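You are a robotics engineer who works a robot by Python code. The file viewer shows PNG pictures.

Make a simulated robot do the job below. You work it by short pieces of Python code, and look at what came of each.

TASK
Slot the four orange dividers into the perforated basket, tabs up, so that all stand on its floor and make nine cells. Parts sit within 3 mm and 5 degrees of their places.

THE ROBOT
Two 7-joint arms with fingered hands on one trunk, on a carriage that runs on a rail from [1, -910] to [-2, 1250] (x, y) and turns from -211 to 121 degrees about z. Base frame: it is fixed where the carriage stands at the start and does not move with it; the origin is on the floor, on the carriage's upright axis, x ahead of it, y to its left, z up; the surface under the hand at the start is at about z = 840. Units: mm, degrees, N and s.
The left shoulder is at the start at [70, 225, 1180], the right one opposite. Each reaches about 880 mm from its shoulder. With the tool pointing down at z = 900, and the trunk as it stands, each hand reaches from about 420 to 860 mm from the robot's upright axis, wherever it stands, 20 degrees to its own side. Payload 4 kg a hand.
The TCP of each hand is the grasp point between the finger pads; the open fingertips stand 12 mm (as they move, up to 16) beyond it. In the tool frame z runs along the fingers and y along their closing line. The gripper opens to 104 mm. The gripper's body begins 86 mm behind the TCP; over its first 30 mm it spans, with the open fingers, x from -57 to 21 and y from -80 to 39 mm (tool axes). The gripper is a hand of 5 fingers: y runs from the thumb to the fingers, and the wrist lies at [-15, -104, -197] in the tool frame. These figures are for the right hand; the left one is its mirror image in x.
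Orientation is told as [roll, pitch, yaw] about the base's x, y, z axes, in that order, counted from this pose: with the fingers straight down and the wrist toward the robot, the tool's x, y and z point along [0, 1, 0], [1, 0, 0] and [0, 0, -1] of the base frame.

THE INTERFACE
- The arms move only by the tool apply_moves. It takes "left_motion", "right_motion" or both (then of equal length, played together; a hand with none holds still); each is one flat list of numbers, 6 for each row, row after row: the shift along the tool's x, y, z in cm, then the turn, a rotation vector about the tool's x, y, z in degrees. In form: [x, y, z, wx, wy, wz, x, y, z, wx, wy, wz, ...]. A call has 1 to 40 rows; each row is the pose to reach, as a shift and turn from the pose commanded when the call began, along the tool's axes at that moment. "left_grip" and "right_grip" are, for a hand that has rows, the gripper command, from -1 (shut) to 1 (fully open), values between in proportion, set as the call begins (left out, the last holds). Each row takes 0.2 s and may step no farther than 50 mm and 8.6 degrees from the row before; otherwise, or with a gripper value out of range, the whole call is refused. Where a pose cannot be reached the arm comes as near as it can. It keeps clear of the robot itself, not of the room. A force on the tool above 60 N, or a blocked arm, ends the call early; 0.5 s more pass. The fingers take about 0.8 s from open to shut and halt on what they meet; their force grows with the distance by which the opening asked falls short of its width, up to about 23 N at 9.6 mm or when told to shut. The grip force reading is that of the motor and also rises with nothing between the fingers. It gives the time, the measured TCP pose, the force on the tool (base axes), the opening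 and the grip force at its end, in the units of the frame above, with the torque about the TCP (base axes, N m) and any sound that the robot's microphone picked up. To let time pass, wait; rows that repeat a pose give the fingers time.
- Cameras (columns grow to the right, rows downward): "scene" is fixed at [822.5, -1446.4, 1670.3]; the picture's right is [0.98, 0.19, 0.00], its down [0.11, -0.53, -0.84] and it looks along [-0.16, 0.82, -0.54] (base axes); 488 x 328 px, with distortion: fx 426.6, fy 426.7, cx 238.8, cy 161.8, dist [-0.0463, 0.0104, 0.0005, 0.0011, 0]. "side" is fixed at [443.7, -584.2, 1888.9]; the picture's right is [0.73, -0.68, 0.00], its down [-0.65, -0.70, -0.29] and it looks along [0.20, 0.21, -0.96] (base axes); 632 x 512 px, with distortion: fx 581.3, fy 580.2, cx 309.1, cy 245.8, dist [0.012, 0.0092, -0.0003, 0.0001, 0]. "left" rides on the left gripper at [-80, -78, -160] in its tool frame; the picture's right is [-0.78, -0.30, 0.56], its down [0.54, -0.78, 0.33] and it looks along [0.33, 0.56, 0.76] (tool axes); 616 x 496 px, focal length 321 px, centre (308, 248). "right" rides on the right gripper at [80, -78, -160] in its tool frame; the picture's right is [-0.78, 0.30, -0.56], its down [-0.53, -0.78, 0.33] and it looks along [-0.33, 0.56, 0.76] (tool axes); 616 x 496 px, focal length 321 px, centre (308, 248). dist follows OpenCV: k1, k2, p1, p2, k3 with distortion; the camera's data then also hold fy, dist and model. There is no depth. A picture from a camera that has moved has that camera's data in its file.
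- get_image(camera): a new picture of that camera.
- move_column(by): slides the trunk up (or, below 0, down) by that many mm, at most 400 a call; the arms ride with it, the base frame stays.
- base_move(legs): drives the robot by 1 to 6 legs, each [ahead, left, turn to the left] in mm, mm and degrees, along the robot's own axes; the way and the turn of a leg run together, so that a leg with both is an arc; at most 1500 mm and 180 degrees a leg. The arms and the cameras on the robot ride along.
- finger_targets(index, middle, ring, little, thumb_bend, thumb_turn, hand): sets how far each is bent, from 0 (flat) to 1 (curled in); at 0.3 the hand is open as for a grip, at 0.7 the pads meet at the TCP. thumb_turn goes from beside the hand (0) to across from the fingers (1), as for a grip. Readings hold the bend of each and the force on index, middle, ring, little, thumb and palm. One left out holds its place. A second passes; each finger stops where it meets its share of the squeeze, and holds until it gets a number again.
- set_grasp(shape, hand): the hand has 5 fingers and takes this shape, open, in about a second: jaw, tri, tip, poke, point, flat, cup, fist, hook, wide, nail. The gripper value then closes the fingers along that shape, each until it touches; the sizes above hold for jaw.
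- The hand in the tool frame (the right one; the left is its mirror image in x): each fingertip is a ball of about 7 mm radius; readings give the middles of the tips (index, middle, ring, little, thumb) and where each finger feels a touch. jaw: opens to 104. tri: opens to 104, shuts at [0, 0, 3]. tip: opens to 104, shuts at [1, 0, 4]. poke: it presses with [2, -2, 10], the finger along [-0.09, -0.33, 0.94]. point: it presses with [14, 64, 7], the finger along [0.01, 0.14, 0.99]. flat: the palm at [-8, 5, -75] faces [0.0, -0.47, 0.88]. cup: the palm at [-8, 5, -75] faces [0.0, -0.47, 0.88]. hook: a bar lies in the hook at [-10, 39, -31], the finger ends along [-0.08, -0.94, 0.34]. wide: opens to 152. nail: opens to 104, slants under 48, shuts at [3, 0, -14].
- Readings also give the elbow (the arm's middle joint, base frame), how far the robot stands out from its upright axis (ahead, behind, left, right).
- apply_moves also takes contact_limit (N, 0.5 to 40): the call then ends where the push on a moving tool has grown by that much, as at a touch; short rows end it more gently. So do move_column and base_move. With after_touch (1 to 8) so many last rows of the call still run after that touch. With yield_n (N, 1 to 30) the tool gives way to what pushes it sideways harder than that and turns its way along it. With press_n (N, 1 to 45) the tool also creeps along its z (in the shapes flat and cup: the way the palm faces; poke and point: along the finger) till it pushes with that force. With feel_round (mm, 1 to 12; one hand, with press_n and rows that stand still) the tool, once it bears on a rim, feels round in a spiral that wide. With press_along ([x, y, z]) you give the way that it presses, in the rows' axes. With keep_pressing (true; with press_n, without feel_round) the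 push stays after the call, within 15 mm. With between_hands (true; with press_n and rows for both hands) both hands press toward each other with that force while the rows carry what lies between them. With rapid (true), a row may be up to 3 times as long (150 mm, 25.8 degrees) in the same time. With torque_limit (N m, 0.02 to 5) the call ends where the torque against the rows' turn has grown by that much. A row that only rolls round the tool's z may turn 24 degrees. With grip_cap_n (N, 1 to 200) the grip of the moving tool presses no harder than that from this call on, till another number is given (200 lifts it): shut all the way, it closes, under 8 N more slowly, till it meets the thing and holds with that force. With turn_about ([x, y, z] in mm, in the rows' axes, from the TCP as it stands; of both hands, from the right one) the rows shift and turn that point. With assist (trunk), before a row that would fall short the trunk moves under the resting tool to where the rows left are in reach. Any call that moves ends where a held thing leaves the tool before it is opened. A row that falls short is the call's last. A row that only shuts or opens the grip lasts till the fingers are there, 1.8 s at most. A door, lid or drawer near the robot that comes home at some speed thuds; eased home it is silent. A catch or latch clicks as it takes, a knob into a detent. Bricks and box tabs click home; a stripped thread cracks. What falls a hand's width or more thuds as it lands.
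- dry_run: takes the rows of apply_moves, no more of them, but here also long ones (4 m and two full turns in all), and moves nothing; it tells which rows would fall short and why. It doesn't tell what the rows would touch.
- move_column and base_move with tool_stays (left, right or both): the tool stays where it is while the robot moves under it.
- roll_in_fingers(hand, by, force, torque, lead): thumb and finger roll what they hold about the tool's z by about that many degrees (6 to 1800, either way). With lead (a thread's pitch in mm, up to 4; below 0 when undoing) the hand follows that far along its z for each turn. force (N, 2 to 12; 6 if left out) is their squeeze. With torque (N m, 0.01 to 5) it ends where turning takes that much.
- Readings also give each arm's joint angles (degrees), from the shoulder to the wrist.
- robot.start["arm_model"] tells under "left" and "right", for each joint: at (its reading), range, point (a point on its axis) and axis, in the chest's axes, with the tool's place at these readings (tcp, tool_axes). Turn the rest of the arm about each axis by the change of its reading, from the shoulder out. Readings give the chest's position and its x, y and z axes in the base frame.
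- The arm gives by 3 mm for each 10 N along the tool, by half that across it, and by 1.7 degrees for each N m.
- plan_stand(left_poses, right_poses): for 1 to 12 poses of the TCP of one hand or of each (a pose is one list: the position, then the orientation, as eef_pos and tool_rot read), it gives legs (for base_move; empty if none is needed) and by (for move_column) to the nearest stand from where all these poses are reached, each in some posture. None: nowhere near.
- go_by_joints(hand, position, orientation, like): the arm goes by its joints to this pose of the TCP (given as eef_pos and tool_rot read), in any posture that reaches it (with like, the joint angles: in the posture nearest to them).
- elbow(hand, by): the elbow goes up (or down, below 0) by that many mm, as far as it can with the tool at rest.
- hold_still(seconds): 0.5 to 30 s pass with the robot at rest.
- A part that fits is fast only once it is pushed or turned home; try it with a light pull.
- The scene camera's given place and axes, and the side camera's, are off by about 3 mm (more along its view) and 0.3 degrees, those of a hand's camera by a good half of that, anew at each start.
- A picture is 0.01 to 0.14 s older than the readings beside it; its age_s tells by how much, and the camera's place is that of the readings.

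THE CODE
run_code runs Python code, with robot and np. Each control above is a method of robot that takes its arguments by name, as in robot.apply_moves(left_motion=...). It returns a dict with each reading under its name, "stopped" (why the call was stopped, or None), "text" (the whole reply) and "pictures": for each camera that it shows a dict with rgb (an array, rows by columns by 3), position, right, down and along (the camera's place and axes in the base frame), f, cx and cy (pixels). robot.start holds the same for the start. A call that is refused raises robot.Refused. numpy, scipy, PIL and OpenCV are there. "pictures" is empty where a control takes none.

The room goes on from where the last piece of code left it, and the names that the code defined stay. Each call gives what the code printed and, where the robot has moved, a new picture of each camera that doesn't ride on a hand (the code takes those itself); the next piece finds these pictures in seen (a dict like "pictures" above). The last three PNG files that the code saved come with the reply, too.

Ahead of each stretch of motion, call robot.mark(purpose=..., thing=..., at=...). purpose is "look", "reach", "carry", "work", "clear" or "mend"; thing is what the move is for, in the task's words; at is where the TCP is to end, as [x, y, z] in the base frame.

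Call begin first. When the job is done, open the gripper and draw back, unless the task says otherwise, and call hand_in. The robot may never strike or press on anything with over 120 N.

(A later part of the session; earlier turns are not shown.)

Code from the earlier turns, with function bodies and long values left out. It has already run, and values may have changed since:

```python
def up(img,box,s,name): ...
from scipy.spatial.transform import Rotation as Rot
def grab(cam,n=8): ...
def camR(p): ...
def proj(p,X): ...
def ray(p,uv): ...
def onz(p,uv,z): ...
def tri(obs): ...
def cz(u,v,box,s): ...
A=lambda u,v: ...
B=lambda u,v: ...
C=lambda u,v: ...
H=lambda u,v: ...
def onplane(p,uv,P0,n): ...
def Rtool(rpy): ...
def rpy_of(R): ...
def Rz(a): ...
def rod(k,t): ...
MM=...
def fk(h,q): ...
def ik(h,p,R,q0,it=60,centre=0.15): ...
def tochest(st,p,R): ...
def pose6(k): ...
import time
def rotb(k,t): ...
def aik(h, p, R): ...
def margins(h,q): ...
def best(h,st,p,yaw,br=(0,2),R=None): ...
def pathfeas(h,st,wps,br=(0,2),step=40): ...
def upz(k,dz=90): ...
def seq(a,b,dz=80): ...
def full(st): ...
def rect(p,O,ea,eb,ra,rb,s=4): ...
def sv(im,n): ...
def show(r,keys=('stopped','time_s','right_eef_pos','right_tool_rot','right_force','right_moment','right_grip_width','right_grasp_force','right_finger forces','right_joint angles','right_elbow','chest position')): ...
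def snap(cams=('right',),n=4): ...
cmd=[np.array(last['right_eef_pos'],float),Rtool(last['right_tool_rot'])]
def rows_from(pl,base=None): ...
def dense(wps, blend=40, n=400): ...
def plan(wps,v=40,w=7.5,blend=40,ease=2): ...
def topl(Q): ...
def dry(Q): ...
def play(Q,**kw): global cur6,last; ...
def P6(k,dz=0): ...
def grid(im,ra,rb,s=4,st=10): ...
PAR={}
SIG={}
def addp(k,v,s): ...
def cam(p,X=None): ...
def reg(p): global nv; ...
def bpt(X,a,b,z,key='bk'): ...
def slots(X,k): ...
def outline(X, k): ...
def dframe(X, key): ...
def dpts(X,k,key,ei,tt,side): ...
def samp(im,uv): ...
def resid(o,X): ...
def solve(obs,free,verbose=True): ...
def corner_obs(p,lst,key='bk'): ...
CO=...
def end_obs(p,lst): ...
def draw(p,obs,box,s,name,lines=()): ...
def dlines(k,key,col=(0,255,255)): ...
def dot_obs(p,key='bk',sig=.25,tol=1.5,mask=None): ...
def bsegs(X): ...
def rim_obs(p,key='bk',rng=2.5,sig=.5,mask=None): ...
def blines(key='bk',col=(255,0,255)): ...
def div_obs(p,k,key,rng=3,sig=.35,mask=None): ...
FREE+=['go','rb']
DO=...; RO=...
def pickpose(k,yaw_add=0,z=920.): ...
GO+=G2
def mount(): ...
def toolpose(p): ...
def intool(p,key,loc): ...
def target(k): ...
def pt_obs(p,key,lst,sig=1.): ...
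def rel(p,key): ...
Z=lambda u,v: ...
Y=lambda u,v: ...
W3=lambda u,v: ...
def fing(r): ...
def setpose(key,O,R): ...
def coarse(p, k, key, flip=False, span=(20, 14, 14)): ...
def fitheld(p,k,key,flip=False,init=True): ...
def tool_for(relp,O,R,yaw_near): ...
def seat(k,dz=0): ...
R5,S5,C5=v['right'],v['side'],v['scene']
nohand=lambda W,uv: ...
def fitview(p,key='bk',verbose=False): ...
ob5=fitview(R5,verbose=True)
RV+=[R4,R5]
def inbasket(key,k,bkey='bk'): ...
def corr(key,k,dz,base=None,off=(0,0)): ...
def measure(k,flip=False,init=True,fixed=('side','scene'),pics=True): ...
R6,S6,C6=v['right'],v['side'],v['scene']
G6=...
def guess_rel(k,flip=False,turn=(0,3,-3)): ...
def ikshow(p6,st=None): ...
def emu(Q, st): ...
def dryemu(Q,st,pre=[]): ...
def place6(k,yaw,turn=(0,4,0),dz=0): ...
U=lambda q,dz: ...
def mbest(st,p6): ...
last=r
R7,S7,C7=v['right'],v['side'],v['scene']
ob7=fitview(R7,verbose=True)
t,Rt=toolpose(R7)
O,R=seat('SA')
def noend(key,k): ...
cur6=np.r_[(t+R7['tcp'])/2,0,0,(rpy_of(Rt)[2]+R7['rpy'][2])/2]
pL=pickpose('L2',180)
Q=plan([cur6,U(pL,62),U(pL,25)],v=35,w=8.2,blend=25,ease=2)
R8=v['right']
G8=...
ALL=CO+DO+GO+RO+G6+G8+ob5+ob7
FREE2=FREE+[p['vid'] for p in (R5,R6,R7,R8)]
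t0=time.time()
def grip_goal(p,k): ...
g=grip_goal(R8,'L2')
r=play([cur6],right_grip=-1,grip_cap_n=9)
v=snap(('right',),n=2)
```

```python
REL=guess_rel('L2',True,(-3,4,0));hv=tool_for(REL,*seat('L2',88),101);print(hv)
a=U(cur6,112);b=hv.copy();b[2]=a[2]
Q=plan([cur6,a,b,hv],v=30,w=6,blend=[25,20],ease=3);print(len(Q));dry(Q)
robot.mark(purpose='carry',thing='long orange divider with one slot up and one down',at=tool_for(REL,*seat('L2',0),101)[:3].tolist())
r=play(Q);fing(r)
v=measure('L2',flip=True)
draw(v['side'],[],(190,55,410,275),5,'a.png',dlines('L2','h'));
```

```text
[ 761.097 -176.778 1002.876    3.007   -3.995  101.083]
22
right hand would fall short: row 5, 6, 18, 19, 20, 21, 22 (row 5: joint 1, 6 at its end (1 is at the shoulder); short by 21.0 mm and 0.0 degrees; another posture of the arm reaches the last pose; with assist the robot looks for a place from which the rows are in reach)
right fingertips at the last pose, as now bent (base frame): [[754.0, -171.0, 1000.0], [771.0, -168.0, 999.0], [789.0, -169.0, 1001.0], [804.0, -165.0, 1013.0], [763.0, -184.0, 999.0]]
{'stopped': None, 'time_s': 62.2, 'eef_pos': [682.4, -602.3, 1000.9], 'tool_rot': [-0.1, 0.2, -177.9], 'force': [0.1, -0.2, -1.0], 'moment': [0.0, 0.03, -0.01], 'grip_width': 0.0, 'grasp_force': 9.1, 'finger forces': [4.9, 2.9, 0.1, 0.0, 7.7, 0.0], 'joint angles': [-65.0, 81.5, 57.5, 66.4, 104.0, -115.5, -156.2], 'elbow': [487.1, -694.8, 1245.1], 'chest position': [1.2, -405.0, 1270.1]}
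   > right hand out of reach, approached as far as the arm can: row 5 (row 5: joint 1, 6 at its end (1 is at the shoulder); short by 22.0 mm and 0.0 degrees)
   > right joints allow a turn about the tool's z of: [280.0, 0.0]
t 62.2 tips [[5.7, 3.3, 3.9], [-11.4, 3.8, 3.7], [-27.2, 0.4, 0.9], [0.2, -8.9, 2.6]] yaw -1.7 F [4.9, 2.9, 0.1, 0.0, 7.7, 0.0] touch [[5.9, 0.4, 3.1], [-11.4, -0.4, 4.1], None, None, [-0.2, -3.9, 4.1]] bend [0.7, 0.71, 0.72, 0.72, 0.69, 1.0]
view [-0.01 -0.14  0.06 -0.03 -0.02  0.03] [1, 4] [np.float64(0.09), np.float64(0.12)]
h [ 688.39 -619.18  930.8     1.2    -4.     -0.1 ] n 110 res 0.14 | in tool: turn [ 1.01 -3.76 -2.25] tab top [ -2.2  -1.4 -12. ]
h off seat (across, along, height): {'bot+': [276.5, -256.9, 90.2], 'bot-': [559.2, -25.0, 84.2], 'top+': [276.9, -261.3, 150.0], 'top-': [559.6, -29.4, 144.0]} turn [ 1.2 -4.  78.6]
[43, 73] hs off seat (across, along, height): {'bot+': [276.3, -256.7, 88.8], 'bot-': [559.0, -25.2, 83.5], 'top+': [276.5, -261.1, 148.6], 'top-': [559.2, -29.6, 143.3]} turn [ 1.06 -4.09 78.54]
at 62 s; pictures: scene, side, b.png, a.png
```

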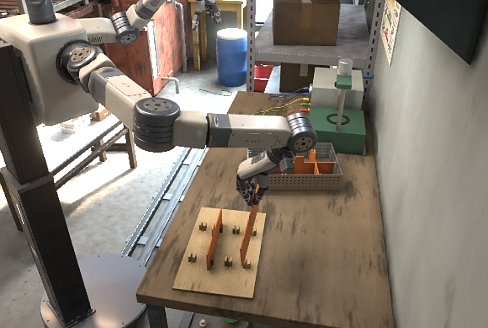

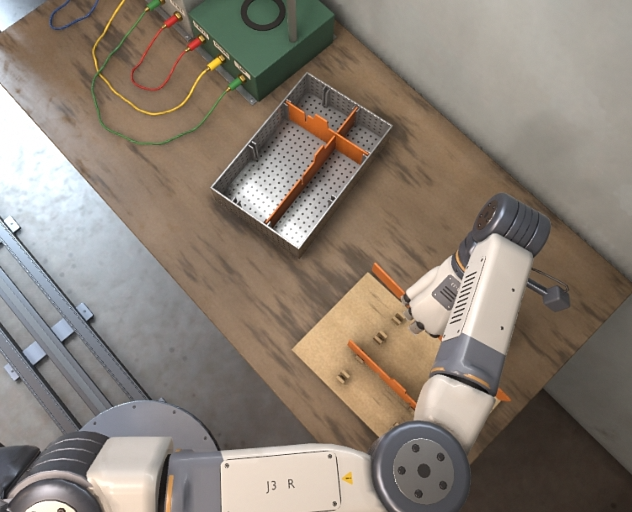

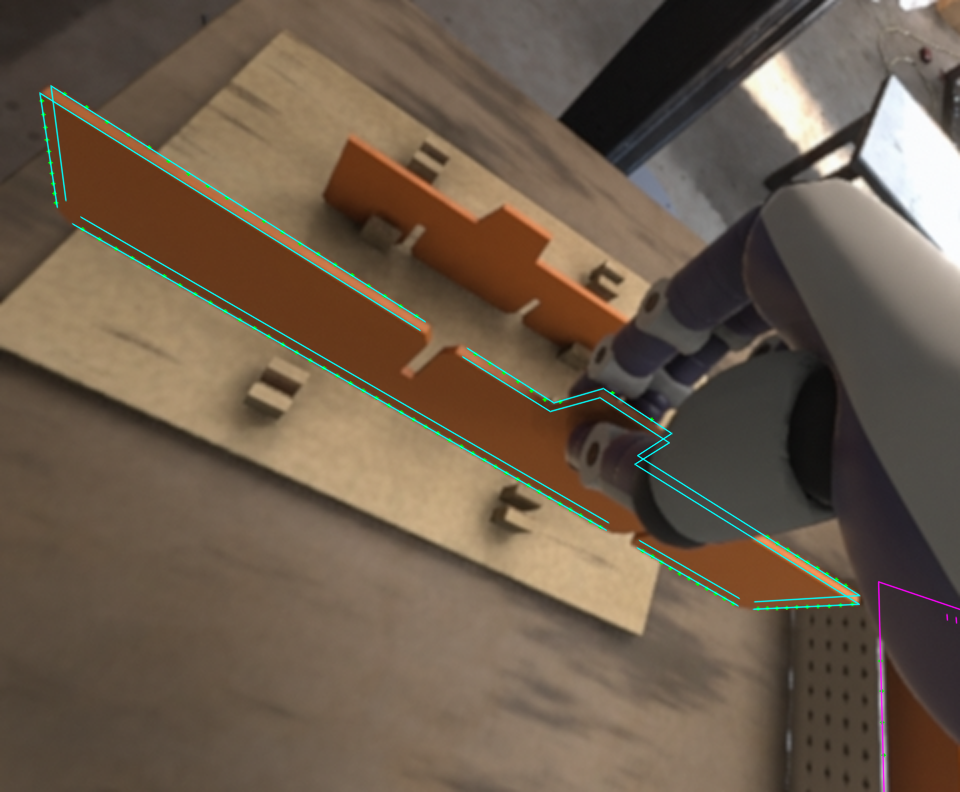

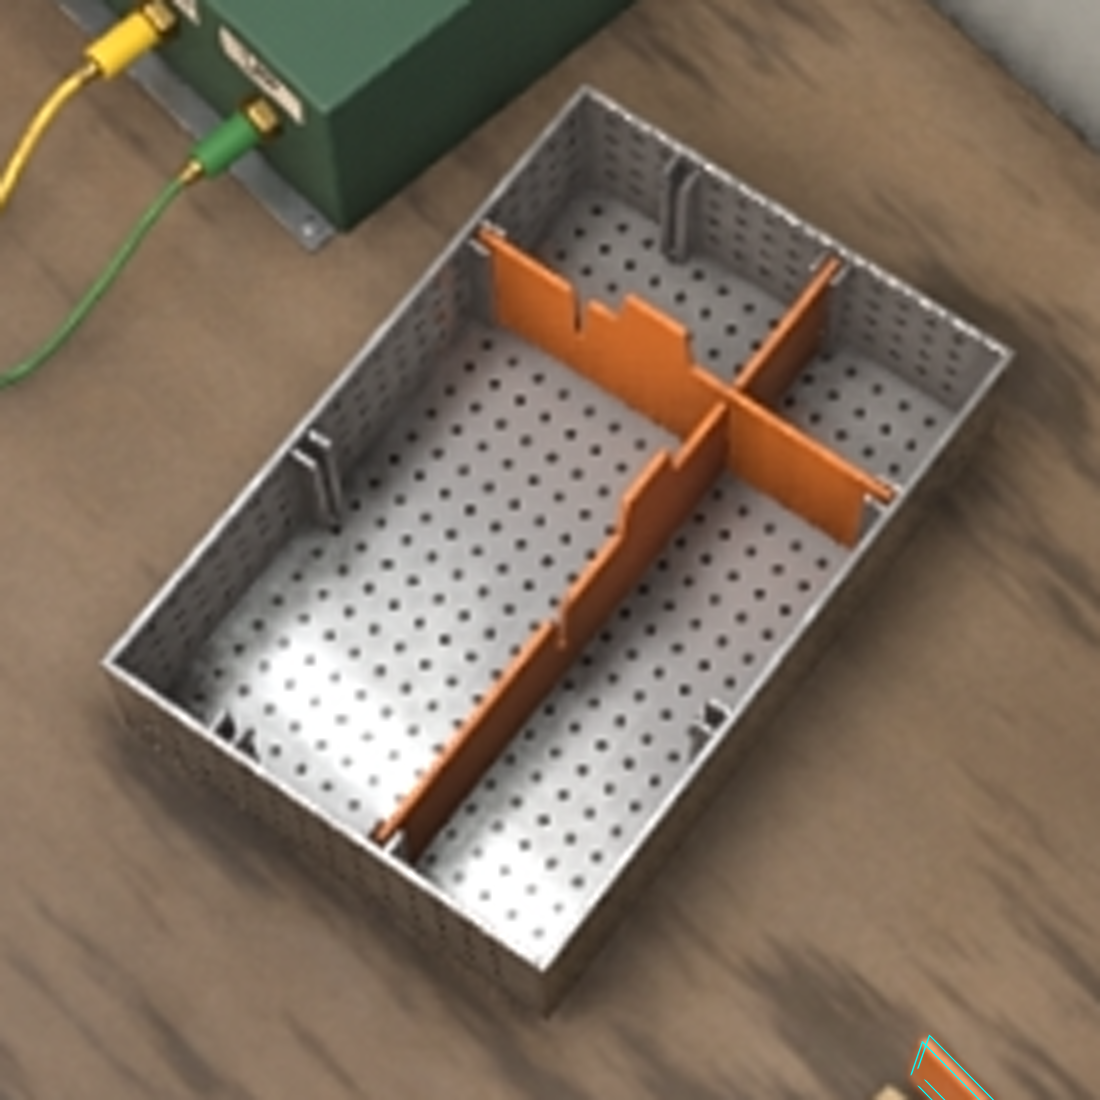

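```python
r=robot.dry_run(right_motion=[0,0,0,0,0,0]);print(r['text'])
p=v['right'];t,Rt=toolpose(p);print(t,rpy_of(Rt),t+np.array(last['right_fingertips'])@Rt.T)
print('Q5',Q[3],Q[4])
REL=rel(p,'h');hv=tool_for(REL,*seat('L2',88),101);print(hv)
cur6=np.r_[t,rpy_of(Rt)];cur6[5]+=360;cmd[0]=cur6[:3].copy();cmd[1]=Rtool(cur6[3:])
def dryt(Q): return robot.dry_run(right_motion=rows_from(topl(Q)))['text'].split('\n')[0]
for zz,fr,fy in [(1025,.25,.25),(1025,.2,.4),(1020,.4,.2),(1020,.1,.5)]:
    a=cur6+(hv-cur6)*np.array([fr,fr,0,fr,fr,fy]);a[2]=zz;b=hv.copy();b[2]=zz
    Q=plan([cur6,a,b,hv,U(hv,-88)],v=30,w=6,blend=[40,20,5],ease=3);print(len(Q),dryt(Q))
ikshow(hv,(-405,54.9,1270))
```

```text
every row is in reach
right fingertips at the last pose, as now bent (base frame): [[678.0, -609.0, 996.0], [677.0, -592.0, 996.0], [680.0, -576.0, 999.0], [679.0, -561.0, 1012.0], [690.0, -602.0, 997.0]]
[ 681.454 -603.124 1000.721] [  -0.175    0.254 -177.846] [[ 678.388 -608.932  996.789]
 [ 677.244 -591.863  997.039]
 [ 680.035 -575.956  999.902]
 [ 679.013 -561.025 1013.646]
 [ 690.366 -602.981  998.16 ]]
Q5 [ 680.768 -606.463  993.274    0.       0.     182.611] [ 681.467 -602.724 1022.109    0.026   -0.035  181.902]
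[ 761.575 -176.355 1001.517    0.868   -3.792  103.478]
22 right hand would fall short: row 15, 16, 17, 18, 19, 20, 21, 22 (row 15: joint 1, 5 at its end (1 is at the shoulder); short by 30.0 mm and 5.0 degrees; another posture of the arm reaches the last pose; with assist the robot looks for a place from which the rows are in reach)
24 right hand would fall short: row 17, 18, 19, 20, 21, 22, 23, 24 (row 17: joint 1, 5 at its end (1 is at the shoulder); short by 11.0 mm and 1.0 degrees; another posture of the arm reaches the last pose; with assist the robot looks for a place from which the rows are in reach)
23 right hand would fall short: row 13, 14, 15, 16, 17, 18, 19, 20, 21, 22, 23 (row 13: joint 1, 5 at its end (1 is at the shoulder); short by 13.0 mm and 3.0 degrees; another posture of the arm reaches the last pose; with assist the robot looks for a place from which the rows are in reach)
26 right hand would fall short: row 20, 21, 22, 23, 24, 25, 26 (row 20: joint 1, 5 at its end (1 is at the shoulder); short by 30.0 mm and 3.0 degrees; another posture of the arm reaches the last pose; with assist the robot looks for a place from which the rows are in reach)
0 -120 [  99.   57. -128.   49.  158.  -58.  -81.] [ 564. -473. 1288.] 6
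0 -108 [  91.   59. -110.   49.  144.  -61.  -76.] [ 565. -483. 1265.] 20
0 -96 [ 81.  60. -91.  49. 132. -64. -72.] [ 564. -489. 1241.] 32
0 -84 [ 72.  59. -72.  49. 119. -68. -69.] [ 561. -490. 1217.] 45
0 -72 [ 64.  57. -54.  49. 108. -73. -67.] [ 556. -486. 1193.] 42
0 -60 [ 58.  54. -38.  49.  97. -78. -66.] [ 550. -478. 1171.] 37
0 -48 [ 54.  50. -24.  49.  86. -83. -65.] [ 543. -465. 1151.] 32
0 -36 [ 52.  45. -11.  49.  75. -88. -66.] [ 535. -448. 1135.] 27
0 -24 [ 51.  40.   0.  49.  64. -93. -68.] [ 527. -428. 1122.] 22
0 -12 [ 52.  35.  11.  49.  53. -97. -71.] [ 519. -406. 1115.] 18
0 0 [  53.   31.   21.   49.   42. -101.  -74.] [ 511. -383. 1112.] 14
0 12 [  56.   27.   31.   49.   30. -104.  -78.] [ 504. -360. 1115.] 11
0 24 [  59.   23.   41.   49.   18. -106.  -83.] [ 497. -337. 1122.] 9
0 36 [  62.   19.   50.   49.    5. -107.  -88.] [ 492. -316. 1135.] 8
0 48 [  66.   17.   60.   49.   -7. -107.  -94.] [ 489. -298. 1151.] 8
0 60 [  71.   14.   70.   49.  -19. -106.  -99.] [ 486. -284. 1171.] 9
0 72 [  76.   13.   80.   49.  -32. -104. -104.] [ 486. -273. 1193.] 11
0 84 [  81.   13.   90.   49.  -43. -101. -108.] [ 487. -267. 1217.] 14
0 96 [  86.   13.   99.   49.  -55.  -97. -111.] [ 490. -266. 1241.] 18
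0 108 [  90.   14.  109.   49.  -66.  -92. -114.] [ 495. -270. 1265.] 23
0 120 [  95.   16.  119.   49.  -77.  -88. -115.] [ 501. -279. 1288.] 27
0 132 [  99.   19.  129.   49.  -87.  -83. -116.] [ 508. -292. 1307.] 18
0 144 [ 103.   22.  139.   49.  -98.  -77. -116.] [ 515. -309. 1324.] 8
1 -132 [ 104.   53. -144.   49.   -8.   57.   93.] [ 562. -458. 1307.] 3
1 -120 [  99.   57. -128.   49.  -22.   58.   99.] [ 564. -473. 1288.] 19
1 -108 [  91.   59. -110.   49.  -36.   61.  104.] [ 565. -483. 1265.] 37
1 -96 [ 81.  60. -91.  49. -48.  64. 108.] [ 564. -489. 1241.] 47
1 -84 [ 72.  59. -72.  49. -61.  68. 111.] [ 561. -490. 1217.] 47
1 -72 [ 64.  57. -54.  49. -72.  73. 113.] [ 556. -486. 1193.] 42
1 -60 [ 58.  54. -38.  49. -83.  78. 114.] [ 550. -478. 1171.] 37
1 -48 [ 54.  50. -24.  49. -94.  83. 115.] [ 543. -465. 1151.] 32
1 -36 [  52.   45.  -11.   49. -105.   88.  114.] [ 535. -448. 1135.] 27
1 -24 [  51.   40.    0.   49. -116.   93.  112.] [ 527. -428. 1122.] 22
1 -12 [  52.   35.   11.   49. -127.   97.  109.] [ 519. -406. 1115.] 18
1 0 [  53.   31.   21.   49. -138.  101.  106.] [ 511. -383. 1112.] 14
1 12 [  56.   27.   31.   49. -150.  104.  102.] [ 504. -360. 1115.] 11
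1 60 [ 71.  14.  70.  49. 161. 106.  81.] [ 486. -284. 1171.] 3
1 72 [ 76.  13.  80.  49. 148. 104.  76.] [ 486. -273. 1193.] 11
1 84 [ 81.  13.  90.  49. 137. 101.  72.] [ 487. -267. 1217.] 14
1 96 [ 86.  13.  99.  49. 125.  97.  69.] [ 490. -266. 1241.] 18
1 108 [ 90.  14. 109.  49. 114.  92.  66.] [ 495. -270. 1265.] 23
1 120 [ 95.  16. 119.  49. 103.  88.  65.] [ 501. -279. 1288.] 27
1 132 [ 99.  19. 129.  49.  93.  83.  64.] [ 508. -292. 1307.] 18
1 144 [103.  22. 139.  49.  82.  77.  64.] [ 515. -309. 1324.] 8
at 62 s; pictures: scene, side
```

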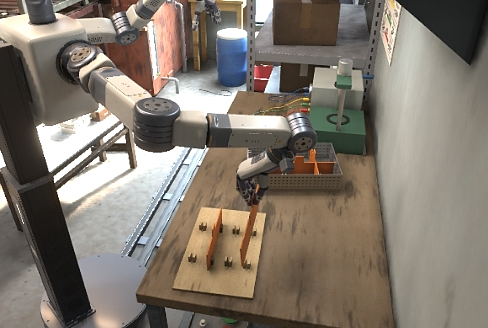

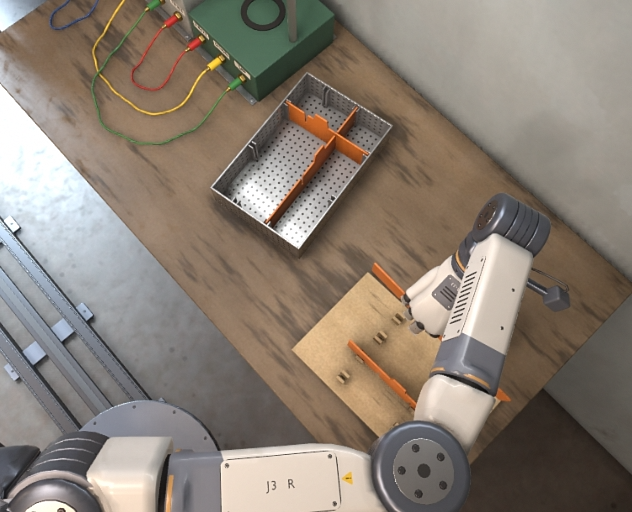

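```python
rng_=np.random.default_rng(0);t0=time.time();good=[]
def mk(par):
    dx,dy,z1,yw,rl,pt=par
    a=np.r_[cur6[0]+dx,cur6[1]+dy,z1,rl,pt,cur6[5]-yw];b=hv.copy();b[2]=1022
    return plan([cur6,a,b,hv],v=30,w=6,blend=[40,20],ease=3)
for i in range(60):
    par=(rng_.uniform(-40,90),rng_.uniform(0,200),rng_.uniform(1000,1025),rng_.uniform(5,90),0,0)
    Q=mk(par)
    if len(Q)>36: continue
    s=dryt(list(Q)+[U(hv,-40),U(hv,-88)])
    if s.startswith('every'): good.append(par);print(np.round(par),len(Q),'OK')
    if time.time()-t0>100: break
print(i,len(good),time.time()-t0)
q0=np.array(last['right_joint angles']);STn=(-405,54.9,1270)
for q1 in ([72,59,-72,49,119,-68,-69],[54,50,-24,49,86,-83,-65]):
    for s in np.linspace(0,1,9):
        t,R,pts,_=fk('right',q0+(np.array(q1)-q0)*s);t=Rz(STn[1])@t+[0,STn[0],STn[2]];R=Rz(STn[1])@R
        print(t.round(),rpy_of(R).round(),[round((t+R@c_)[2]) for c_ in ([165,0,71],[-125,0,71])])
```

```text
59 0 19.349477291107178
[ 681. -602. 1001.] [  -0.    0. -178.] [930, 930]
[ 684. -592.  967.] [ -0.   2. 168.] [895, 897]
[ 687. -563.  931.] [ -1.   1. 156.] [858, 862]
[ 690. -515.  901.] [ -0.  -0. 145.] [829, 831]
[ 696. -452.  883.] [  1.  -2. 135.] [814, 811]
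[ 705. -379.  882.] [  2.  -4. 127.] [817, 807]
[ 719. -303.  900.] [  3.  -4. 120.] [838, 824]
[ 737. -233.  940.] [  2.  -4. 112.] [876, 864]
[ 761. -173. 1000.] [  0.  -3. 104.] [930, 929]
[ 681. -602. 1001.] [  -0.    0. -178.] [930, 930]
[ 691. -608.  979.] [  1.   4. 168.] [911, 906]
[ 699. -596.  950.] [  1.   6. 154.] [882, 878]
[ 706. -563.  921.] [  1.   5. 142.] [852, 849]
[ 716. -508.  899.] [  1.   3. 131.] [831, 826]
[ 727. -436.  892.] [  2.   1. 122.] [825, 817]
[ 741. -352.  905.] [  2.  -1. 115.] [840, 829]
[ 753. -263.  942.] [  2.  -2. 109.] [877, 867]
[ 764. -178. 1005.] [  1.  -4. 103.] [936, 933]
at 62 s; pictures: scene, side
```

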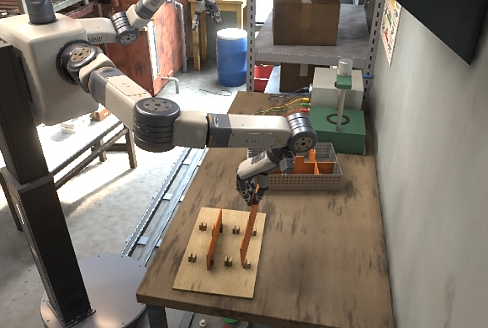

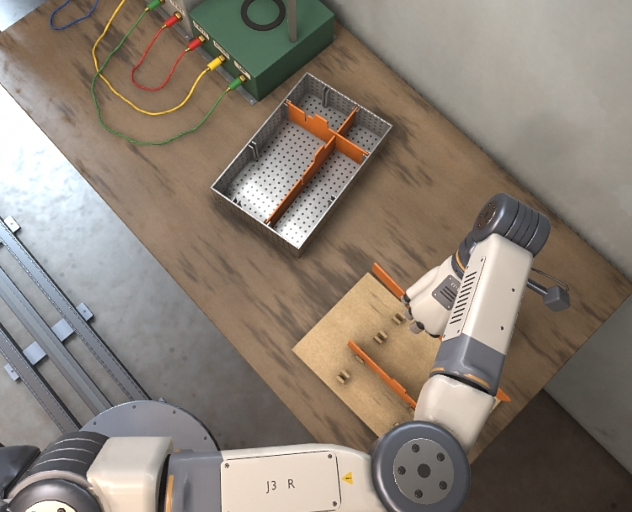

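```python
ST=(-405.,54.9,1270.)
def dre(Q,st): return robot.dry_run(right_motion=rows_from(emu(Q,st)))['text'].split('\n')[0][:110]
for dy,dz in [(0,40),(0,60),(0,80),(0,110),(50,60),(50,90),(100,60),(100,90),(100,120),(170,30),(170,60),(170,100)]:
    st=(ST[0]+dy,ST[1],ST[2]+dz);c0=cur6+[0,dy,dz,0,0,0];b=hv.copy();b[2]=1020
    a=c0+(b-c0)*np.array([.25,.25,1,.25,.25,.25])
    Q=plan([c0,a,b,hv],v=30,w=6,blend=[60,20],ease=3)
    print(dy,dz,len(Q),mbest(st,U(hv,-88)),dre(list(Q)+[U(hv,-40),U(hv,-88)],st))
```

```text
0 40 18 (29, 31) right hand would fall short: row 11, 12, 13, 14, 15, 16, 17, 18, 19, 20 (row 11: joint 1, 5 at its end (1 is a
0 60 19 (22, 24) right hand would fall short: row 10, 11, 12, 13, 14, 15, 16, 17, 18, 19, 20, 21 (row 10: joint 1, 5 at its end
0 80 19 -99 right hand would fall short: row 9, 10, 11, 12, 13, 14, 15, 16, 17, 18, 19, 20, 21 (row 9: joint 1, 5 at its e
0 110 19 -99 right hand would fall short: row 7, 8, 9, 10, 11, 12, 13, 14, 15, 16, 17, 18, 19, 20, 21 (row 7: joint 1, 5 at
50 60 17 (33, 35) right hand would fall short: row 10, 11, 12, 13, 14, 15, 16, 17, 18, 19 (row 10: joint 1, 5 at its end (1 is a
50 90 18 (24, 26) right hand would fall short: row 8, 9, 10, 11, 12, 13, 14, 15, 16, 17, 18, 19, 20 (row 8: joint 1, 5 at its en
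100 60 17 (39, 41) right hand would fall short: row 11, 12, 13, 14, 15, 16, 17, 18, 19 (row 11: joint 1, 5 at its end (1 is at th
100 90 17 (32, 34) right hand would fall short: row 8, 9, 10, 11, 12, 13, 14, 15, 16, 17, 18, 19 (row 8: joint 1, 5 at its end (1
100 120 18 (20, 22) right hand would fall short: row 7, 8, 9, 10, 11, 12, 13, 14, 15, 16, 17, 18, 19, 20 (row 7: joint 1, 5 at its
170 30 17 (44, 50) right hand would fall short: row 18, 19 (row 18: joint 1, 5 at its end (1 is at the shoulder); short by 31.0 m
170 60 17 (43, 45) right hand would fall short: row 16, 17, 18, 19 (row 16: joint 1, 5 at its end (1 is at the shoulder); short b
170 100 17 (33, 35) right hand would fall short: row 8, 9, 10, 11, 12, 13, 14, 15, 16, 17, 18, 19 (row 8: joint 1, 5 at its end (1
at 62 s; pictures: scene, side
```

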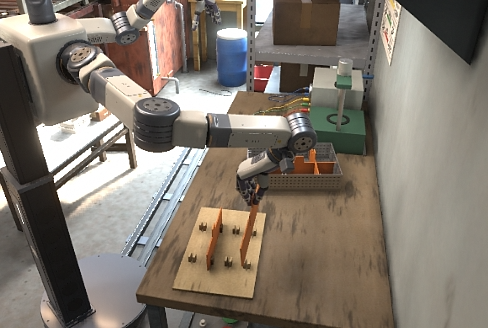

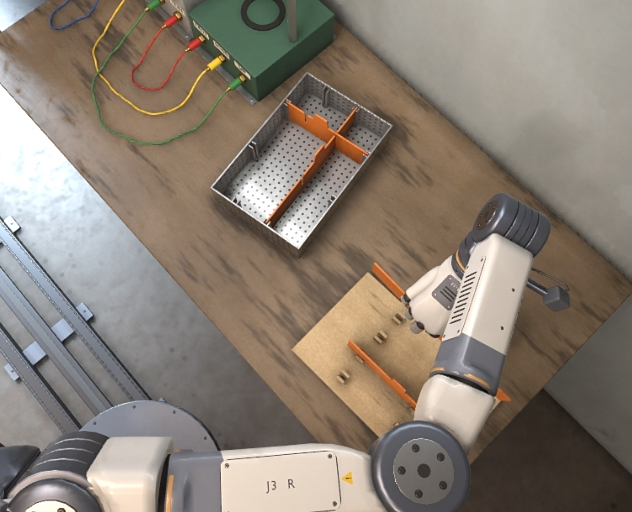

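```python
print(robot.dry_run(right_motion=[0,0,0,0,0,0]).keys())
wr=cur6[:3]+Rtool(cur6[3:])@[-15,-104.4,-197.2];print(wr)
def about_wrist(yaw,z,dw=(0,0),tilt=(0,0)):
    e=np.array([tilt[0],tilt[1],yaw]);p=wr+[dw[0],dw[1],0]-Rtool(e)@[-15,-104.4,-197.2];p[2]=z;return np.r_[p,e]
b=hv.copy();b[2]=1020
for yaw in (140,120,104,85):
    for dw in [(0,0),(0,-50),(-60,-40),(50,0)]:
        w=[cur6]+[about_wrist(y_,1001+20*min(1,(182-y_)/40),np.array(dw)*(182-y_)/(182-yaw)) for y_ in np.linspace(182,yaw,4)[1:]]
        Q=plan(w+[b,hv],v=32,w=7,blend=30,ease=2)
        print(yaw,dw,len(Q),dryt(list(Q)+[U(hv,-40),U(hv,-88)])[:120] if len(Q)<=38 else None)
ikshow(about_wrist(120,1021),ST)
```

```text
dict_keys(['stopped', 'text', 'every row is in reach', 'right fingertips at the last pose, as now bent (base frame)', 'pictures'])
[ 784.366 -584.845 1198.426]
140 (0, 0) 20 right hand would fall short: row 17, 18, 19, 20, 21, 22 (row 17: joint 1, 5 at its end (1 is at the shoulder); short by 
140 (0, -50) 21 right hand would fall short: row 18, 19, 20, 21, 22, 23 (row 18: joint 1, 5 at its end (1 is at the shoulder); short by 
140 (-60, -40) 21 right hand would fall short: row 19, 20, 21, 22, 23 (row 19: joint 1, 5 at its end (1 is at the shoulder); short by 27.0
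140 (50, 0) 20 right hand would fall short: row 17, 18, 19, 20, 21, 22 (row 17: joint 1, 5 at its end (1 is at the shoulder); short by 
120 (0, 0) 22 right hand would fall short: row 20, 21, 22, 23, 24 (row 20: joint 1, 5 at its end (1 is at the shoulder); short by 31.0
120 (0, -50) 23 right hand would fall short: row 21, 22, 23, 24, 25 (row 21: joint 1, 5 at its end (1 is at the shoulder); short by 32.0
120 (-60, -40) 23 right hand would fall short: row 21, 22, 23, 24, 25 (row 21: joint 1, 5 at its end (1 is at the shoulder); short by 22.0
120 (50, 0) 21 right hand would fall short: row 18, 19, 20, 21, 22, 23 (row 18: joint 1, 5 at its end (1 is at the shoulder); short by 
104 (0, 0) 23 right hand would fall short: row 21, 22, 23, 24, 25 (row 21: joint 1, 5 at its end (1 is at the shoulder); short by 28.0
104 (0, -50) 25 right hand would fall short: row 23, 24, 25, 26, 27 (row 23: joint 1, 5 at its end (1 is at the shoulder); short by 31.0
104 (-60, -40) 25 right hand would fall short: row 23, 24, 25, 26, 27 (row 23: joint 1, 5 at its end (1 is at the shoulder); short by 20.0
104 (50, 0) 23 right hand would fall short: row 20, 21, 22, 23, 24, 25 (row 20: joint 1, 5 at its end (1 is at the shoulder); short by 
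85 (0, 0) 26 right hand would fall short: row 24, 25, 26, 27, 28 (row 24: joint 1, 5 at its end (1 is at the shoulder); short by 26.0
85 (0, -50) 27 right hand would fall short: row 25, 26, 27, 28, 29 (row 25: joint 1, 5 at its end (1 is at the shoulder); short by 26.0
85 (-60, -40) 27 right hand would fall short: row 25, 26, 27, 28, 29 (row 25: joint 1, 5 at its end (1 is at the shoulder); short by 16.0
85 (50, 0) 26 right hand would fall short: row 23, 24, 25, 26, 27, 28 (row 23: joint 1, 5 at its end (1 is at the shoulder); short by 
0 -180 [ 141.   54.  135.   67. -152.  -78. -144.] [ 530. -536. 1408.] 12
0 -88 [-57.  80.  56.  67. 122. -91. -97.] [ 484. -695. 1237.] 9
0 -76 [-33.  76.  43.  67. 112. -97. -94.] [ 482. -690. 1203.] 18
0 -64 [ -18.   71.   39.   67.  103. -104.  -92.] [ 481. -678. 1171.] 11
0 -52 [  -7.   66.   39.   67.   93. -111.  -91.] [ 482. -659. 1142.] 4
0 116 [ 101.   36.  108.   67.  -99. -107. -164.] [ 550. -389. 1315.] 8
0 128 [ 109.   38.  114.   67. -108. -100. -162.] [ 549. -407. 1344.] 10
0 140 [ 116.   41.  119.   67. -118.  -94. -159.] [ 547. -431. 1369.] 13
0 152 [ 124.   45.  124.   67. -128.  -88. -156.] [ 543. -459. 1388.] 16
0 164 [ 131.   49.  129.   67. -138.  -83. -151.] [ 538. -491. 1401.] 18
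0 176 [ 139.   53.  133.   67. -149.  -79. -146.] [ 532. -525. 1407.] 14
1 -180 [141.  54. 135.  67.  28.  78.  36.] [ 530. -536. 1408.] 12
1 -168 [149.  59. 138.  67.  16.  75.  43.] [ 523. -570. 1404.] 9
1 -156 [158.  64. 140.  67.   5.  74.  50.] [ 516. -602. 1393.] 7
1 -88 [-57.  80.  56.  67. -58.  91.  83.] [ 484. -695. 1237.] 9
1 -76 [-33.  76.  43.  67. -68.  97.  86.] [ 482. -690. 1203.] 18
1 -64 [-18.  71.  39.  67. -77. 104.  88.] [ 481. -678. 1171.] 11
1 -52 [ -7.  66.  39.  67. -87. 111.  89.] [ 482. -659. 1142.] 4
1 116 [101.  36. 108.  67.  81. 107.  16.] [ 550. -389. 1315.] 8
1 128 [109.  38. 114.  67.  72. 100.  18.] [ 549. -407. 1344.] 15
1 140 [116.  41. 119.  67.  62.  94.  21.] [ 547. -431. 1369.] 21
1 152 [124.  45. 124.  67.  52.  88.  24.] [ 543. -459. 1388.] 23
1 164 [131.  49. 129.  67.  42.  83.  29.] [ 538. -491. 1401.] 18
1 176 [139.  53. 133.  67.  31.  79.  34.] [ 532. -525. 1407.] 14
2 -180 [ -39.  126.  -45.   67. -152.  -78. -144.] [ 530. -536. 1408.] 12
2 -128 [   6.  105.  -42.   67.  157.  -77. -114.] [ 500. -663. 1344.] 7
2 -116 [  28.  100.  -54.   67.  146.  -80. -108.] [ 494. -680. 1315.] 18
2 -104 [  67.   98.  -82.   67.  136.  -84. -103.] [ 489. -691. 1283.] 28
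2 -92 [ 112.   99. -116.   67.  125.  -89.  -98.] [ 485. -695. 1249.] 26
2 -80 [ 140.  103. -134.   67.  116.  -95.  -95.] [ 482. -692. 1215.] 13
2 -68 [ 157.  107. -140.   67.  106. -102.  -92.] [ 481. -682. 1181.] 7
2 144 [ -61.  138.  -59.   67. -121.  -92. -158.] [ 546. -440. 1376.] 5
2 156 [ -54.  134.  -54.   67. -131.  -86. -154.] [ 542. -470. 1393.] 12
2 168 [ -46.  130.  -50.   67. -141.  -82. -149.] [ 536. -502. 1404.] 17
3 -180 [-39. 126. -45.  67.  28.  78.  36.] [ 530. -536. 1408.] 21
3 -168 [-31. 121. -42.  67.  16.  75.  43.] [ 523. -570. 1404.] 26
3 -156 [-22. 116. -40.  67.   5.  74.  50.] [ 516. -602. 1393.] 31
3 -144 [-12. 111. -39.  67.  -7.  74.  57.] [ 509. -631. 1376.] 36
3 -132 [  1. 106. -41.  67. -19.  76.  64.] [ 502. -656. 1353.] 39
3 -120 [ 20. 102. -49.  67. -30.  79.  70.] [ 496. -675. 1325.] 36
3 -108 [ 52.  98. -70.  67. -41.  83.  76.] [ 491. -688. 1294.] 32
3 -96 [  98.   98. -106.   67.  -51.   88.   80.] [ 486. -695. 1260.] 27
3 -84 [ 133.  101. -130.   67.  -61.   93.   84.] [ 483. -694. 1226.] 17
3 -72 [ 152.  106. -139.   67.  -71.   99.   87.] [ 481. -687. 1192.] 8
3 -60 [ 166.  111. -141.   67.  -80.  106.   89.] [ 481. -672. 1161.] 4
3 152 [-56. 135. -56.  67.  52.  88.  24.] [ 543. -459. 1388.] 10
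3 164 [-49. 131. -51.  67.  42.  83.  29.] [ 538. -491. 1401.] 16
3 176 [-41. 127. -47.  67.  31.  79.  34.] [ 532. -525. 1407.] 20
at 62 s; pictures: scene, side
```

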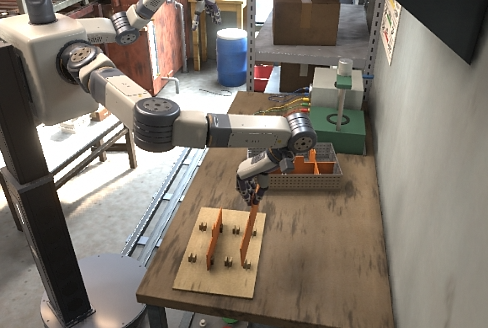

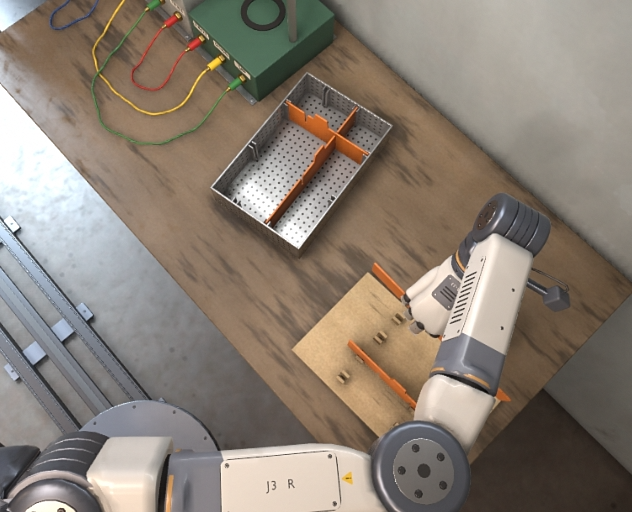

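```python
pS=pickpose('SB',180);qS=place6('SB',11)
def ride(q,st):
    return np.r_[Rz(st[1]-ST[1])@(q[:3]-[0,ST[0],ST[2]])+[0,st[0],st[2]],q[3:5],q[5]+st[1]-ST[1]]
def dre(Q,st):
    s=robot.dry_run(right_motion=rows_from(emu(Q,st)))['text'].split('\n')[0]
    return 'OK' if s.startswith('every') else s[29:].split('another')[0].replace('(1 is at the shoulder)','')
t0=time.time()
for dy,dh,dz in [(0,10,20),(0,15,20),(0,20,20),(0,25,20),(0,30,20),(-50,25,20),(-100,30,20),(-100,25,20),(50,15,20),(100,10,20),(100,15,20),(200,0,20),(240,0,20),(0,20,0),(0,15,0),(0,20,-40)]:
    st=(ST[0]+dy,ST[1]+dh,ST[2]+dz);c0=ride(cur6,st);b=hv.copy();b[2]=1020
    a=c0+(b-c0)*np.array([.25,.25,1,.25,.25,.25])
    L=[a,b,hv,U(hv,-88)];S_=[U(hv,-20),U(pS,62),pS,U(pS,70),U(pS,100)+(U(qS,100)-U(pS,100))*.2,U(pS,100)+(U(qS,100)-U(pS,100))*.6,U(qS,100),qS]
    print(dy,dh,dz,dre(L+S_,st))
```

```text
0 10 20 row 3, 4, 5, 6, 7, 8, 9, 11, 12 (row 3: joint 1, 5 at its end ; short by 4.0 mm and 0.0 degrees; 
0 15 20 row 4, 5, 6, 7, 8, 9, 11, 12 (row 4: joint 1, 5 at its end ; short by 60.0 mm and 0.0 degrees; 
0 20 20 row 4, 6, 7, 8, 9, 11, 12 (row 4: joint 1, 5 at its end ; short by 33.0 mm and 0.0 degrees; 
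0 25 20 row 6, 7, 8, 9, 10, 11, 12 (row 6: joint 1, 6 at its end ; short by 149.0 mm and 24.0 degrees; 
0 30 20 row 6, 7, 8, 9, 10, 11, 12 (row 6: joint 1, 6 at its end ; short by 175.0 mm and 28.0 degrees; 
-50 25 20 row 4, 6, 7, 8, 9, 11, 12 (row 4: joint 1, 5 at its end ; short by 34.0 mm and 0.0 degrees; 
-100 30 20 row 4, 5, 6, 7, 8, 9, 11, 12 (row 4: joint 1, 5 at its end ; short by 43.0 mm and 0.0 degrees; 
-100 25 20 row 4, 5, 6, 7, 8, 9, 11, 12 (row 4: joint 1, 5 at its end ; short by 67.0 mm and 0.0 degrees; 
50 15 20 row 4, 6, 7, 8, 9, 10, 11, 12 (row 4: joint 1, 5 at its end ; short by 34.0 mm and 0.0 degrees; 
100 10 20 row 4, 6, 7, 8, 9, 10, 11, 12 (row 4: joint 1, 5 at its end ; short by 34.0 mm and 0.0 degrees; 
100 15 20 row 6, 7, 8, 9, 10, 11, 12 (row 6: joint 1, 6 at its end ; short by 163.0 mm and 26.0 degrees; 
200 0 20 row 4, 5, 6, 7, 8, 9, 10 (row 4: joint 1, 5 at its end ; short by 56.0 mm and 0.0 degrees; 
240 0 20 row 4, 5, 6, 7, 8, 9, 10 (row 4: joint 1, 5 at its end ; short by 45.0 mm and 0.0 degrees; 
0 20 0 row 4, 6, 7, 8, 9, 10, 11, 12 (row 4: joint 1, 5 at its end ; short by 12.0 mm and 0.0 degrees; 
0 15 0 row 4, 5, 6, 7, 8, 9, 11, 12 (row 4: joint 1, 5 at its end ; short by 41.0 mm and 0.0 degrees; 
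0 20 -40 row 1, 6, 7, 8, 9, 10, 11 (row 1: joint 1, 6 at its end ; short by 68.0 mm and 21.0 degrees;
at 62 s; pictures: scene, side
```

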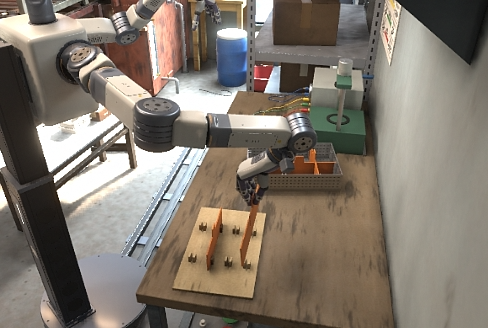

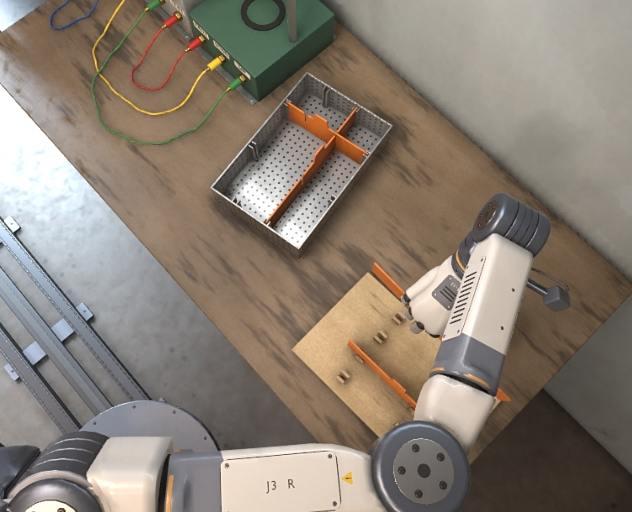

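```python
def sim(q,Q,st,g=1.0,pw=7,sub=4,Wt=np.ones(7),band=None):
    m=MM['right'];q=np.array(q,float);mid=m['rg'].mean(1);half=(m['rg'][:,1]-m['rg'][:,0])/2;out=[]
    for a,b in zip(Q[:-1],Q[1:]):
        for s in np.arange(1,sub+1)/sub:
            x=a+(b-a)*s;p,R=tochest(st,x[:3],Rtool(x[3:]))
            for k in range(4):
                t,Rc,pts,axs=fk('right',q);e=np.r_[p-t,200*Rot.from_matrix(R@Rc.T).as_rotvec()]
                J=np.r_[np.cross(axs,t-pts).T,200*axs.T]*np.pi/180;w=Wt.copy()
                for rep in range(2):
                    Ji=(w[:,None]*J.T)@np.linalg.inv((J*w)@J.T+1e-3*np.eye(6));z=(q-mid)/half
                    push=-np.sign(z)*np.abs(z)**pw*g if band is None else -np.sign(z)*np.clip(band-half*(1-np.abs(z)),0,None)*g
                    dq=Ji@e+(np.eye(7)-Ji@J)@push*(k==0)
                    bad=(q+dq<m['rg'][:,0]+.5)|(q+dq>m['rg'][:,1]-.5)
                    if not bad.any():break
                    w=np.where(bad,1e-4,w)
                q=np.clip(q+dq,m['rg'][:,0]+.5,m['rg'][:,1]-.5)
        out.append((q.copy(),np.linalg.norm(fk('right',q)[0]-p)))
    return out
S1=(-232.,55,1270.5)
tests=[([-44.8,31.0,99.3,95.5,58.6,-86.5,-14.3],[[636,-643,1034,0,0,2.5],[775.6,-247.6,1034,2.3,-5.6,109.5],[775.6,-247.6,999,2.3,-5.6,109.5]],S1,[28.3,70.5,-7.7,46.1,105.3,-96.4,-88.8]),
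([25.8,64.5,-8.6,39.9,101.6,-89.8,-93.4],[[775,-247,914,3.5,-4,106],[775,-247,989,3.5,-4,106],[538,-615,990,0,0,2.7],[538,-615,945,0,0,2.7]],S1,[-47.6,8.9,91.2,109.9,61.7,-74.5,-15.8]),
([-46,7.7,89,108.1,60.2,-71.8,-17.9],[[538,-615,920,0,0,2.7],[538,-615,1028,0,0,2.7],[826.6,-200,1028,0,-3,14],[826.6,-200,999,0,-3,14]],S1,[.8,68.6,9.6,87.5,44.1,-66.1,38.4]),
([5.5,68,4.8,84.5,44.4,-68,38.9],[[827.6,-375.5,986,0,0,12],[681,-606,982,0,0,182.6],[681,-606,945,0,0,182.6]],ST,[-39,80.8,25.9,62.5,102.1,-109.6,-159.9])]
for g,pw,band in [(0,7,None),(1,7,None),(3,7,None),(1,3,None),(.1,0,20),(.3,0,15)]:
    print(g,pw,band,[ (sim(q,np.r_[[w[0]],plan(w,v=34,w=7)],st,g,pw,band=band)[-1][0]-ref)[[0,2,5]].round().tolist() for q,w,st,ref in tests])
```

```text
0 7 None [[-1.0, -0.0, 1.0], [-7.0, -4.0, 7.0], [-5.0, -7.0, 8.0], [-6.0, 4.0, 1.0]]
1 7 None [[-1.0, 0.0, 1.0], [-0.0, -0.0, 1.0], [-1.0, 0.0, 0.0], [-7.0, 5.0, 1.0]]
3 7 None [[-1.0, -1.0, 1.0], [6.0, 3.0, -5.0], [2.0, 3.0, -3.0], [-9.0, 6.0, 2.0]]
1 3 None [[-2.0, 4.0, -1.0], [2.0, 1.0, -1.0], [0.0, 2.0, -1.0], [-6.0, 4.0, 1.0]]
0.1 0 20 [[-1.0, -0.0, 1.0], [1.0, 0.0, -0.0], [-2.0, -1.0, 2.0], [-10.0, 6.0, 2.0]]
0.3 0 15 [[-1.0, -0.0, 1.0], [-2.0, -1.0, 2.0], [-4.0, -5.0, 6.0], [-15.0, 9.0, 3.0]]
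at 62 s; pictures: none, as the robot has not moved
```

```python
q0=np.array(last['right_joint angles'])
def elb(q,st): return Rz(st[1])@fk('right',q)[2][3]+[0,st[0],st[2]]
def elbow_sim(q,p6,st,by):
    qs,e=aik('right',*tochest(st,p6[:3],Rtool(p6[3:])));i,b_=np.unravel_index(np.abs(qs-q).sum(-1).argmin(),qs.shape[:2]);z0=e[i,2];qq=qs[i,b_]
    dr=1 if (e[(i+1)%len(e),2]-e[i,2])*by>0 else -1
    while abs(e[i,2]-z0)<abs(by):
        j=(i+dr)%len(e);bb=np.abs(qs[j]-qq).sum(-1).argmin()
        if margins('right',qs[j,bb])<2 and margins('right',qs[j,bb])<margins('right',qq) or np.abs(qs[j,bb]-qq).max()>40 or (e[j,2]-e[i,2])*by<0: break
        i=j;qq=qs[j,bb]
    return qq,e[i,2]-z0
b=hv.copy();b[2]=1020
for yaw,dw in [(140,(0,0)),(120,(0,0)),(104,(0,0)),(104,(0,20)),(104,(0,40)),(120,(0,30)),(104,(-30,20))]:
    w=[cur6]+[about_wrist(y_,1001+19*min(1,(182-y_)/40),np.array(dw)*((182-y_)/(182-yaw))**2) for y_ in np.linspace(182,yaw,4)[1:]]
    Q=plan(w,v=32,w=7,blend=30,ease=2);o=sim(q0,np.r_[[cur6],Q],ST);q1=o[-1][0]
    print(yaw,dw,w[-1].round(),q1.round(),round(max(x[1] for x in o),1))
    for by in (-50,-80,-110):
        q2,dz=elbow_sim(q1,w[-1],ST,by);Q2=np.r_[[w[-1]],plan([w[-1],b,hv,U(hv,-88)],v=32,w=7,blend=[20,2])];o2=sim(q2,Q2,ST)
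        print('     ',by,round(dz),q2.round(),'->',o2[-1][0].round(),round(max(x[1] for x in o2),1),round(min(margins('right',x[0]) for x in o2)))
```

```text
140 (0, 0) [ 695. -529. 1020.    0.    0.  140.] [ -52.   80.   53.   67.  118. -104. -113.] 2.3
      -50 -45 [ -27.   74.   41.   67.  107. -111. -110.] -> [-66. 123.  31.  65. 164. -36. -85.] 99.0 0
      -80 -45 [ -27.   74.   41.   67.  107. -111. -110.] -> [-66. 123.  31.  65. 164. -36. -85.] 99.0 0
      -110 -45 [ -27.   74.   41.   67.  107. -111. -110.] -> [-66. 123.  31.  65. 164. -36. -85.] 99.0 0
120 (0, 0) [ 719. -502. 1020.    0.    0.  120.] [-49.  79.  51.  67. 120. -93. -96.] 2.0
      -50 -55 [ -18.   71.   39.   67.  103. -104.  -92.] -> [ 50.  45. -23.  39.  86. -77. -75.] 0.0 13
      -80 -84 [  -7.   66.   39.   67.   93. -110.  -91.] -> [ 49.  43. -16.  39.  79. -79. -76.] 0.0 6
      -110 -93 [  -4.   64.   39.   67.   90. -113.  -91.] -> [ 48.  42. -13.  39.  77. -80. -76.] 0.0 4
104 (0, 0) [ 745. -487. 1020.    0.    0.  104.] [-47.  79.  50.  67. 119. -84. -83.] 2.1
      -50 -55 [-18.  71.  39.  67. 102. -94. -79.] -> [ 50.  45. -24.  39.  86. -77. -75.] 0.0 22
      -80 -84 [  -7.   66.   39.   67.   92. -101.  -78.] -> [ 49.  43. -16.  39.  79. -79. -76.] 0.0 15
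      -110 -116 [   5.   59.   42.   67.   79. -110.  -79.] -> [ 48.  40.  -6.  39.  70. -83. -77.] 0.0 6
104 (0, 20) [ 745. -467. 1020.    0.    0.  104.] [-47.  81.  47.  68. 121. -81. -82.] 2.0
      -50 -57 [-18.  73.  35.  68. 105. -91. -77.] -> [ 50.  45. -25.  39.  87. -76. -75.] 0.0 26
      -80 -88 [ -7.  67.  35.  68.  95. -97. -76.] -> [ 49.  43. -17.  39.  80. -79. -75.] 0.0 19
      -110 -114 [   2.   62.   37.   68.   86. -104.  -76.] -> [ 48.  41. -10.  39.  74. -81. -76.] 0.0 12
104 (0, 40) [ 745. -447. 1020.    0.    0.  104.] [-47.  83.  45.  69. 123. -78. -80.] 2.0
      -50 -58 [-13.  73.  29.  69. 105. -89. -75.] -> [ 50.  45. -23.  39.  86. -77. -75.] 0.0 27
      -80 -89 [ -3.  67.  30.  69.  95. -96. -74.] -> [ 49.  43. -16.  39.  80. -79. -76.] 0.0 20
      -110 -116 [   5.   62.   33.   69.   85. -103.  -74.] -> [ 48.  41.  -9.  39.  73. -81. -76.] 0.0 13
120 (0, 30) [ 719. -472. 1020.    0.    0.  120.] [-50.  82.  48.  69. 123. -89. -94.] 1.9
      -50 -57 [-16.  73.  32.  69. 106. -99. -89.] -> [ 50.  45. -24.  39.  86. -77. -75.] 0.0 17
      -80 -88 [  -5.   67.   32.   69.   97. -106.  -88.] -> [ 49.  43. -17.  39.  80. -79. -76.] 0.0 10
      -110 -107 [   1.   64.   34.   69.   90. -111.  -87.] -> [ 48.  42. -12.  39.  76. -81. -76.] 0.0 6
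104 (-30, 20) [ 715. -467. 1020.    0.    0.  104.] [-47.  74.  53.  78. 114. -82. -76.] 2.1
      -50 -50 [-25.  68.  45.  78. 102. -92. -73.] -> [ 50.  46. -26.  39.  88. -76. -75.] 0.0 25
      -80 -84 [ -13.   62.   43.   78.   93. -100.  -72.] -> [ 49.  43. -17.  39.  80. -79. -75.] 0.0 17
      -110 -112 [  -3.   57.   44.   78.   84. -107.  -72.] -> [ 48.  41.  -9.  39.  73. -81. -76.] 0.0 9
at 62 s; pictures: none, as the robot has not moved
```

```python
yaw=104;dw=(0,20)
w=[cur6]+[about_wrist(y_,1001+23*min(1,(182-y_)/35),np.array(dw)*((182-y_)/(182-yaw))**2) for y_ in np.linspace(182,yaw,5)[1:]]
w[-1][3:5]=hv[3:5]*.5
Q=plan(w,v=30,w=6.5,blend=30,ease=2);s=dryt(Q);print(len(Q),s)
def clearance(Q,relp,k):
    h=PAR['dd'][0 if k[0]=='L' else 1];u=np.linspace(-h,h,40);loc=np.c_[0*u,u,0*u];m=999
    O,R=dframe(PAR,'rSB');uu_=np.linspace(-95,95,60);top=O+np.c_[0*uu_,uu_,np.where(np.abs(uu_+13)<17,82,60)]@R.T
    for q in Q:
        Rt=Rtool(q[3:]);W=q[:3]+(relp[0]+loc@relp[1].T)@Rt.T;m=min(m,np.linalg.norm(W[:,None]-top[None],axis=-1).min())
    return m
print('clear of rack divider',clearance(Q,REL,'L2'))
if s.startswith('every') and clearance(Q,REL,'L2')>12:
    r=play(Q);fing(r)
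    robot.mark(purpose='mend',thing='elbow at a joint limit while carrying the long orange divider',at=cur6[:3].tolist())
    r=robot.elbow(hand='right',by=-75);last=r;show(r);fing(r)
    b=hv.copy();b[2]=1022
    Q=plan([cur6,b,hv],v=32,w=6,blend=20,ease=2);print(dryt(list(Q)+[U(hv,-40),U(hv,-88)]))
```

```text
15 every row is in reach
clear of rack divider 20.651349746737523
{'stopped': None, 'time_s': 65.8, 'eef_pos': [743.3, -464.9, 1022.2], 'tool_rot': [0.1, -1.7, 104.2], 'force': [-0.8, -0.5, -0.6], 'moment': [0.01, -0.02, 0.01], 'grip_width': 0.0, 'grasp_force': 8.5, 'finger forces': [4.9, 2.8, 0.1, 0.0, 7.7, 0.1], 'joint angles': [-45.1, 80.3, 46.4, 67.5, 121.7, -81.7, -82.1], 'elbow': [486.4, -687.5, 1229.3], 'chest position': [0.7, -404.1, 1268.8]}
   > right joints allow a turn about the tool's z of: [240.0, -90.0]
t 65.8 tips [[5.7, 3.3, 3.9], [-11.4, 3.8, 3.7], [-27.2, 0.4, 0.9], [0.2, -8.9, 2.6]] yaw -1.7 F [4.9, 2.8, 0.1, 0.0, 7.7, 0.1] touch [[5.2, -0.6, 3.3], [-11.0, 0.0, 4.7], None, None, [0.1, -4.0, 2.8]] bend [0.7, 0.71, 0.72, 0.72, 0.69, 1.0]
{'stopped': None, 'time_s': 67.3, 'eef_pos': [743.5, -464.9, 1022.0], 'tool_rot': [0.3, -1.7, 104.2], 'force': [1.4, 0.3, -0.5], 'moment': [0.03, 0.0, -0.03], 'grip_width': 0.0, 'grasp_force': 8.4, 'finger forces': [4.8, 3.2, 0.0, 0.0, 7.9, 0.0], 'joint angles': [-9.6, 68.7, 34.4, 67.4, 99.4, -95.8, -77.0], 'elbow': [482.2, -662.9, 1155.5], 'chest position': [0.0, -404.6, 1271.6]}
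t 67.3 tips [[5.7, 3.3, 3.9], [-12.9, 3.6, 3.1], [-27.2, 0.4, 0.9], [0.2, -8.9, 2.6]] yaw -0.9 F [4.8, 3.2, 0.0, 0.0, 7.9, 0.0] touch [[5.8, 0.0, 3.7], [-10.8, -2.3, 2.7], None, None, [0.2, -3.9, 3.4]] bend [0.7, 0.71, 0.72, 0.72, 0.68, 1.0]
every row is in reach
at 67 s; pictures: scene, side
```

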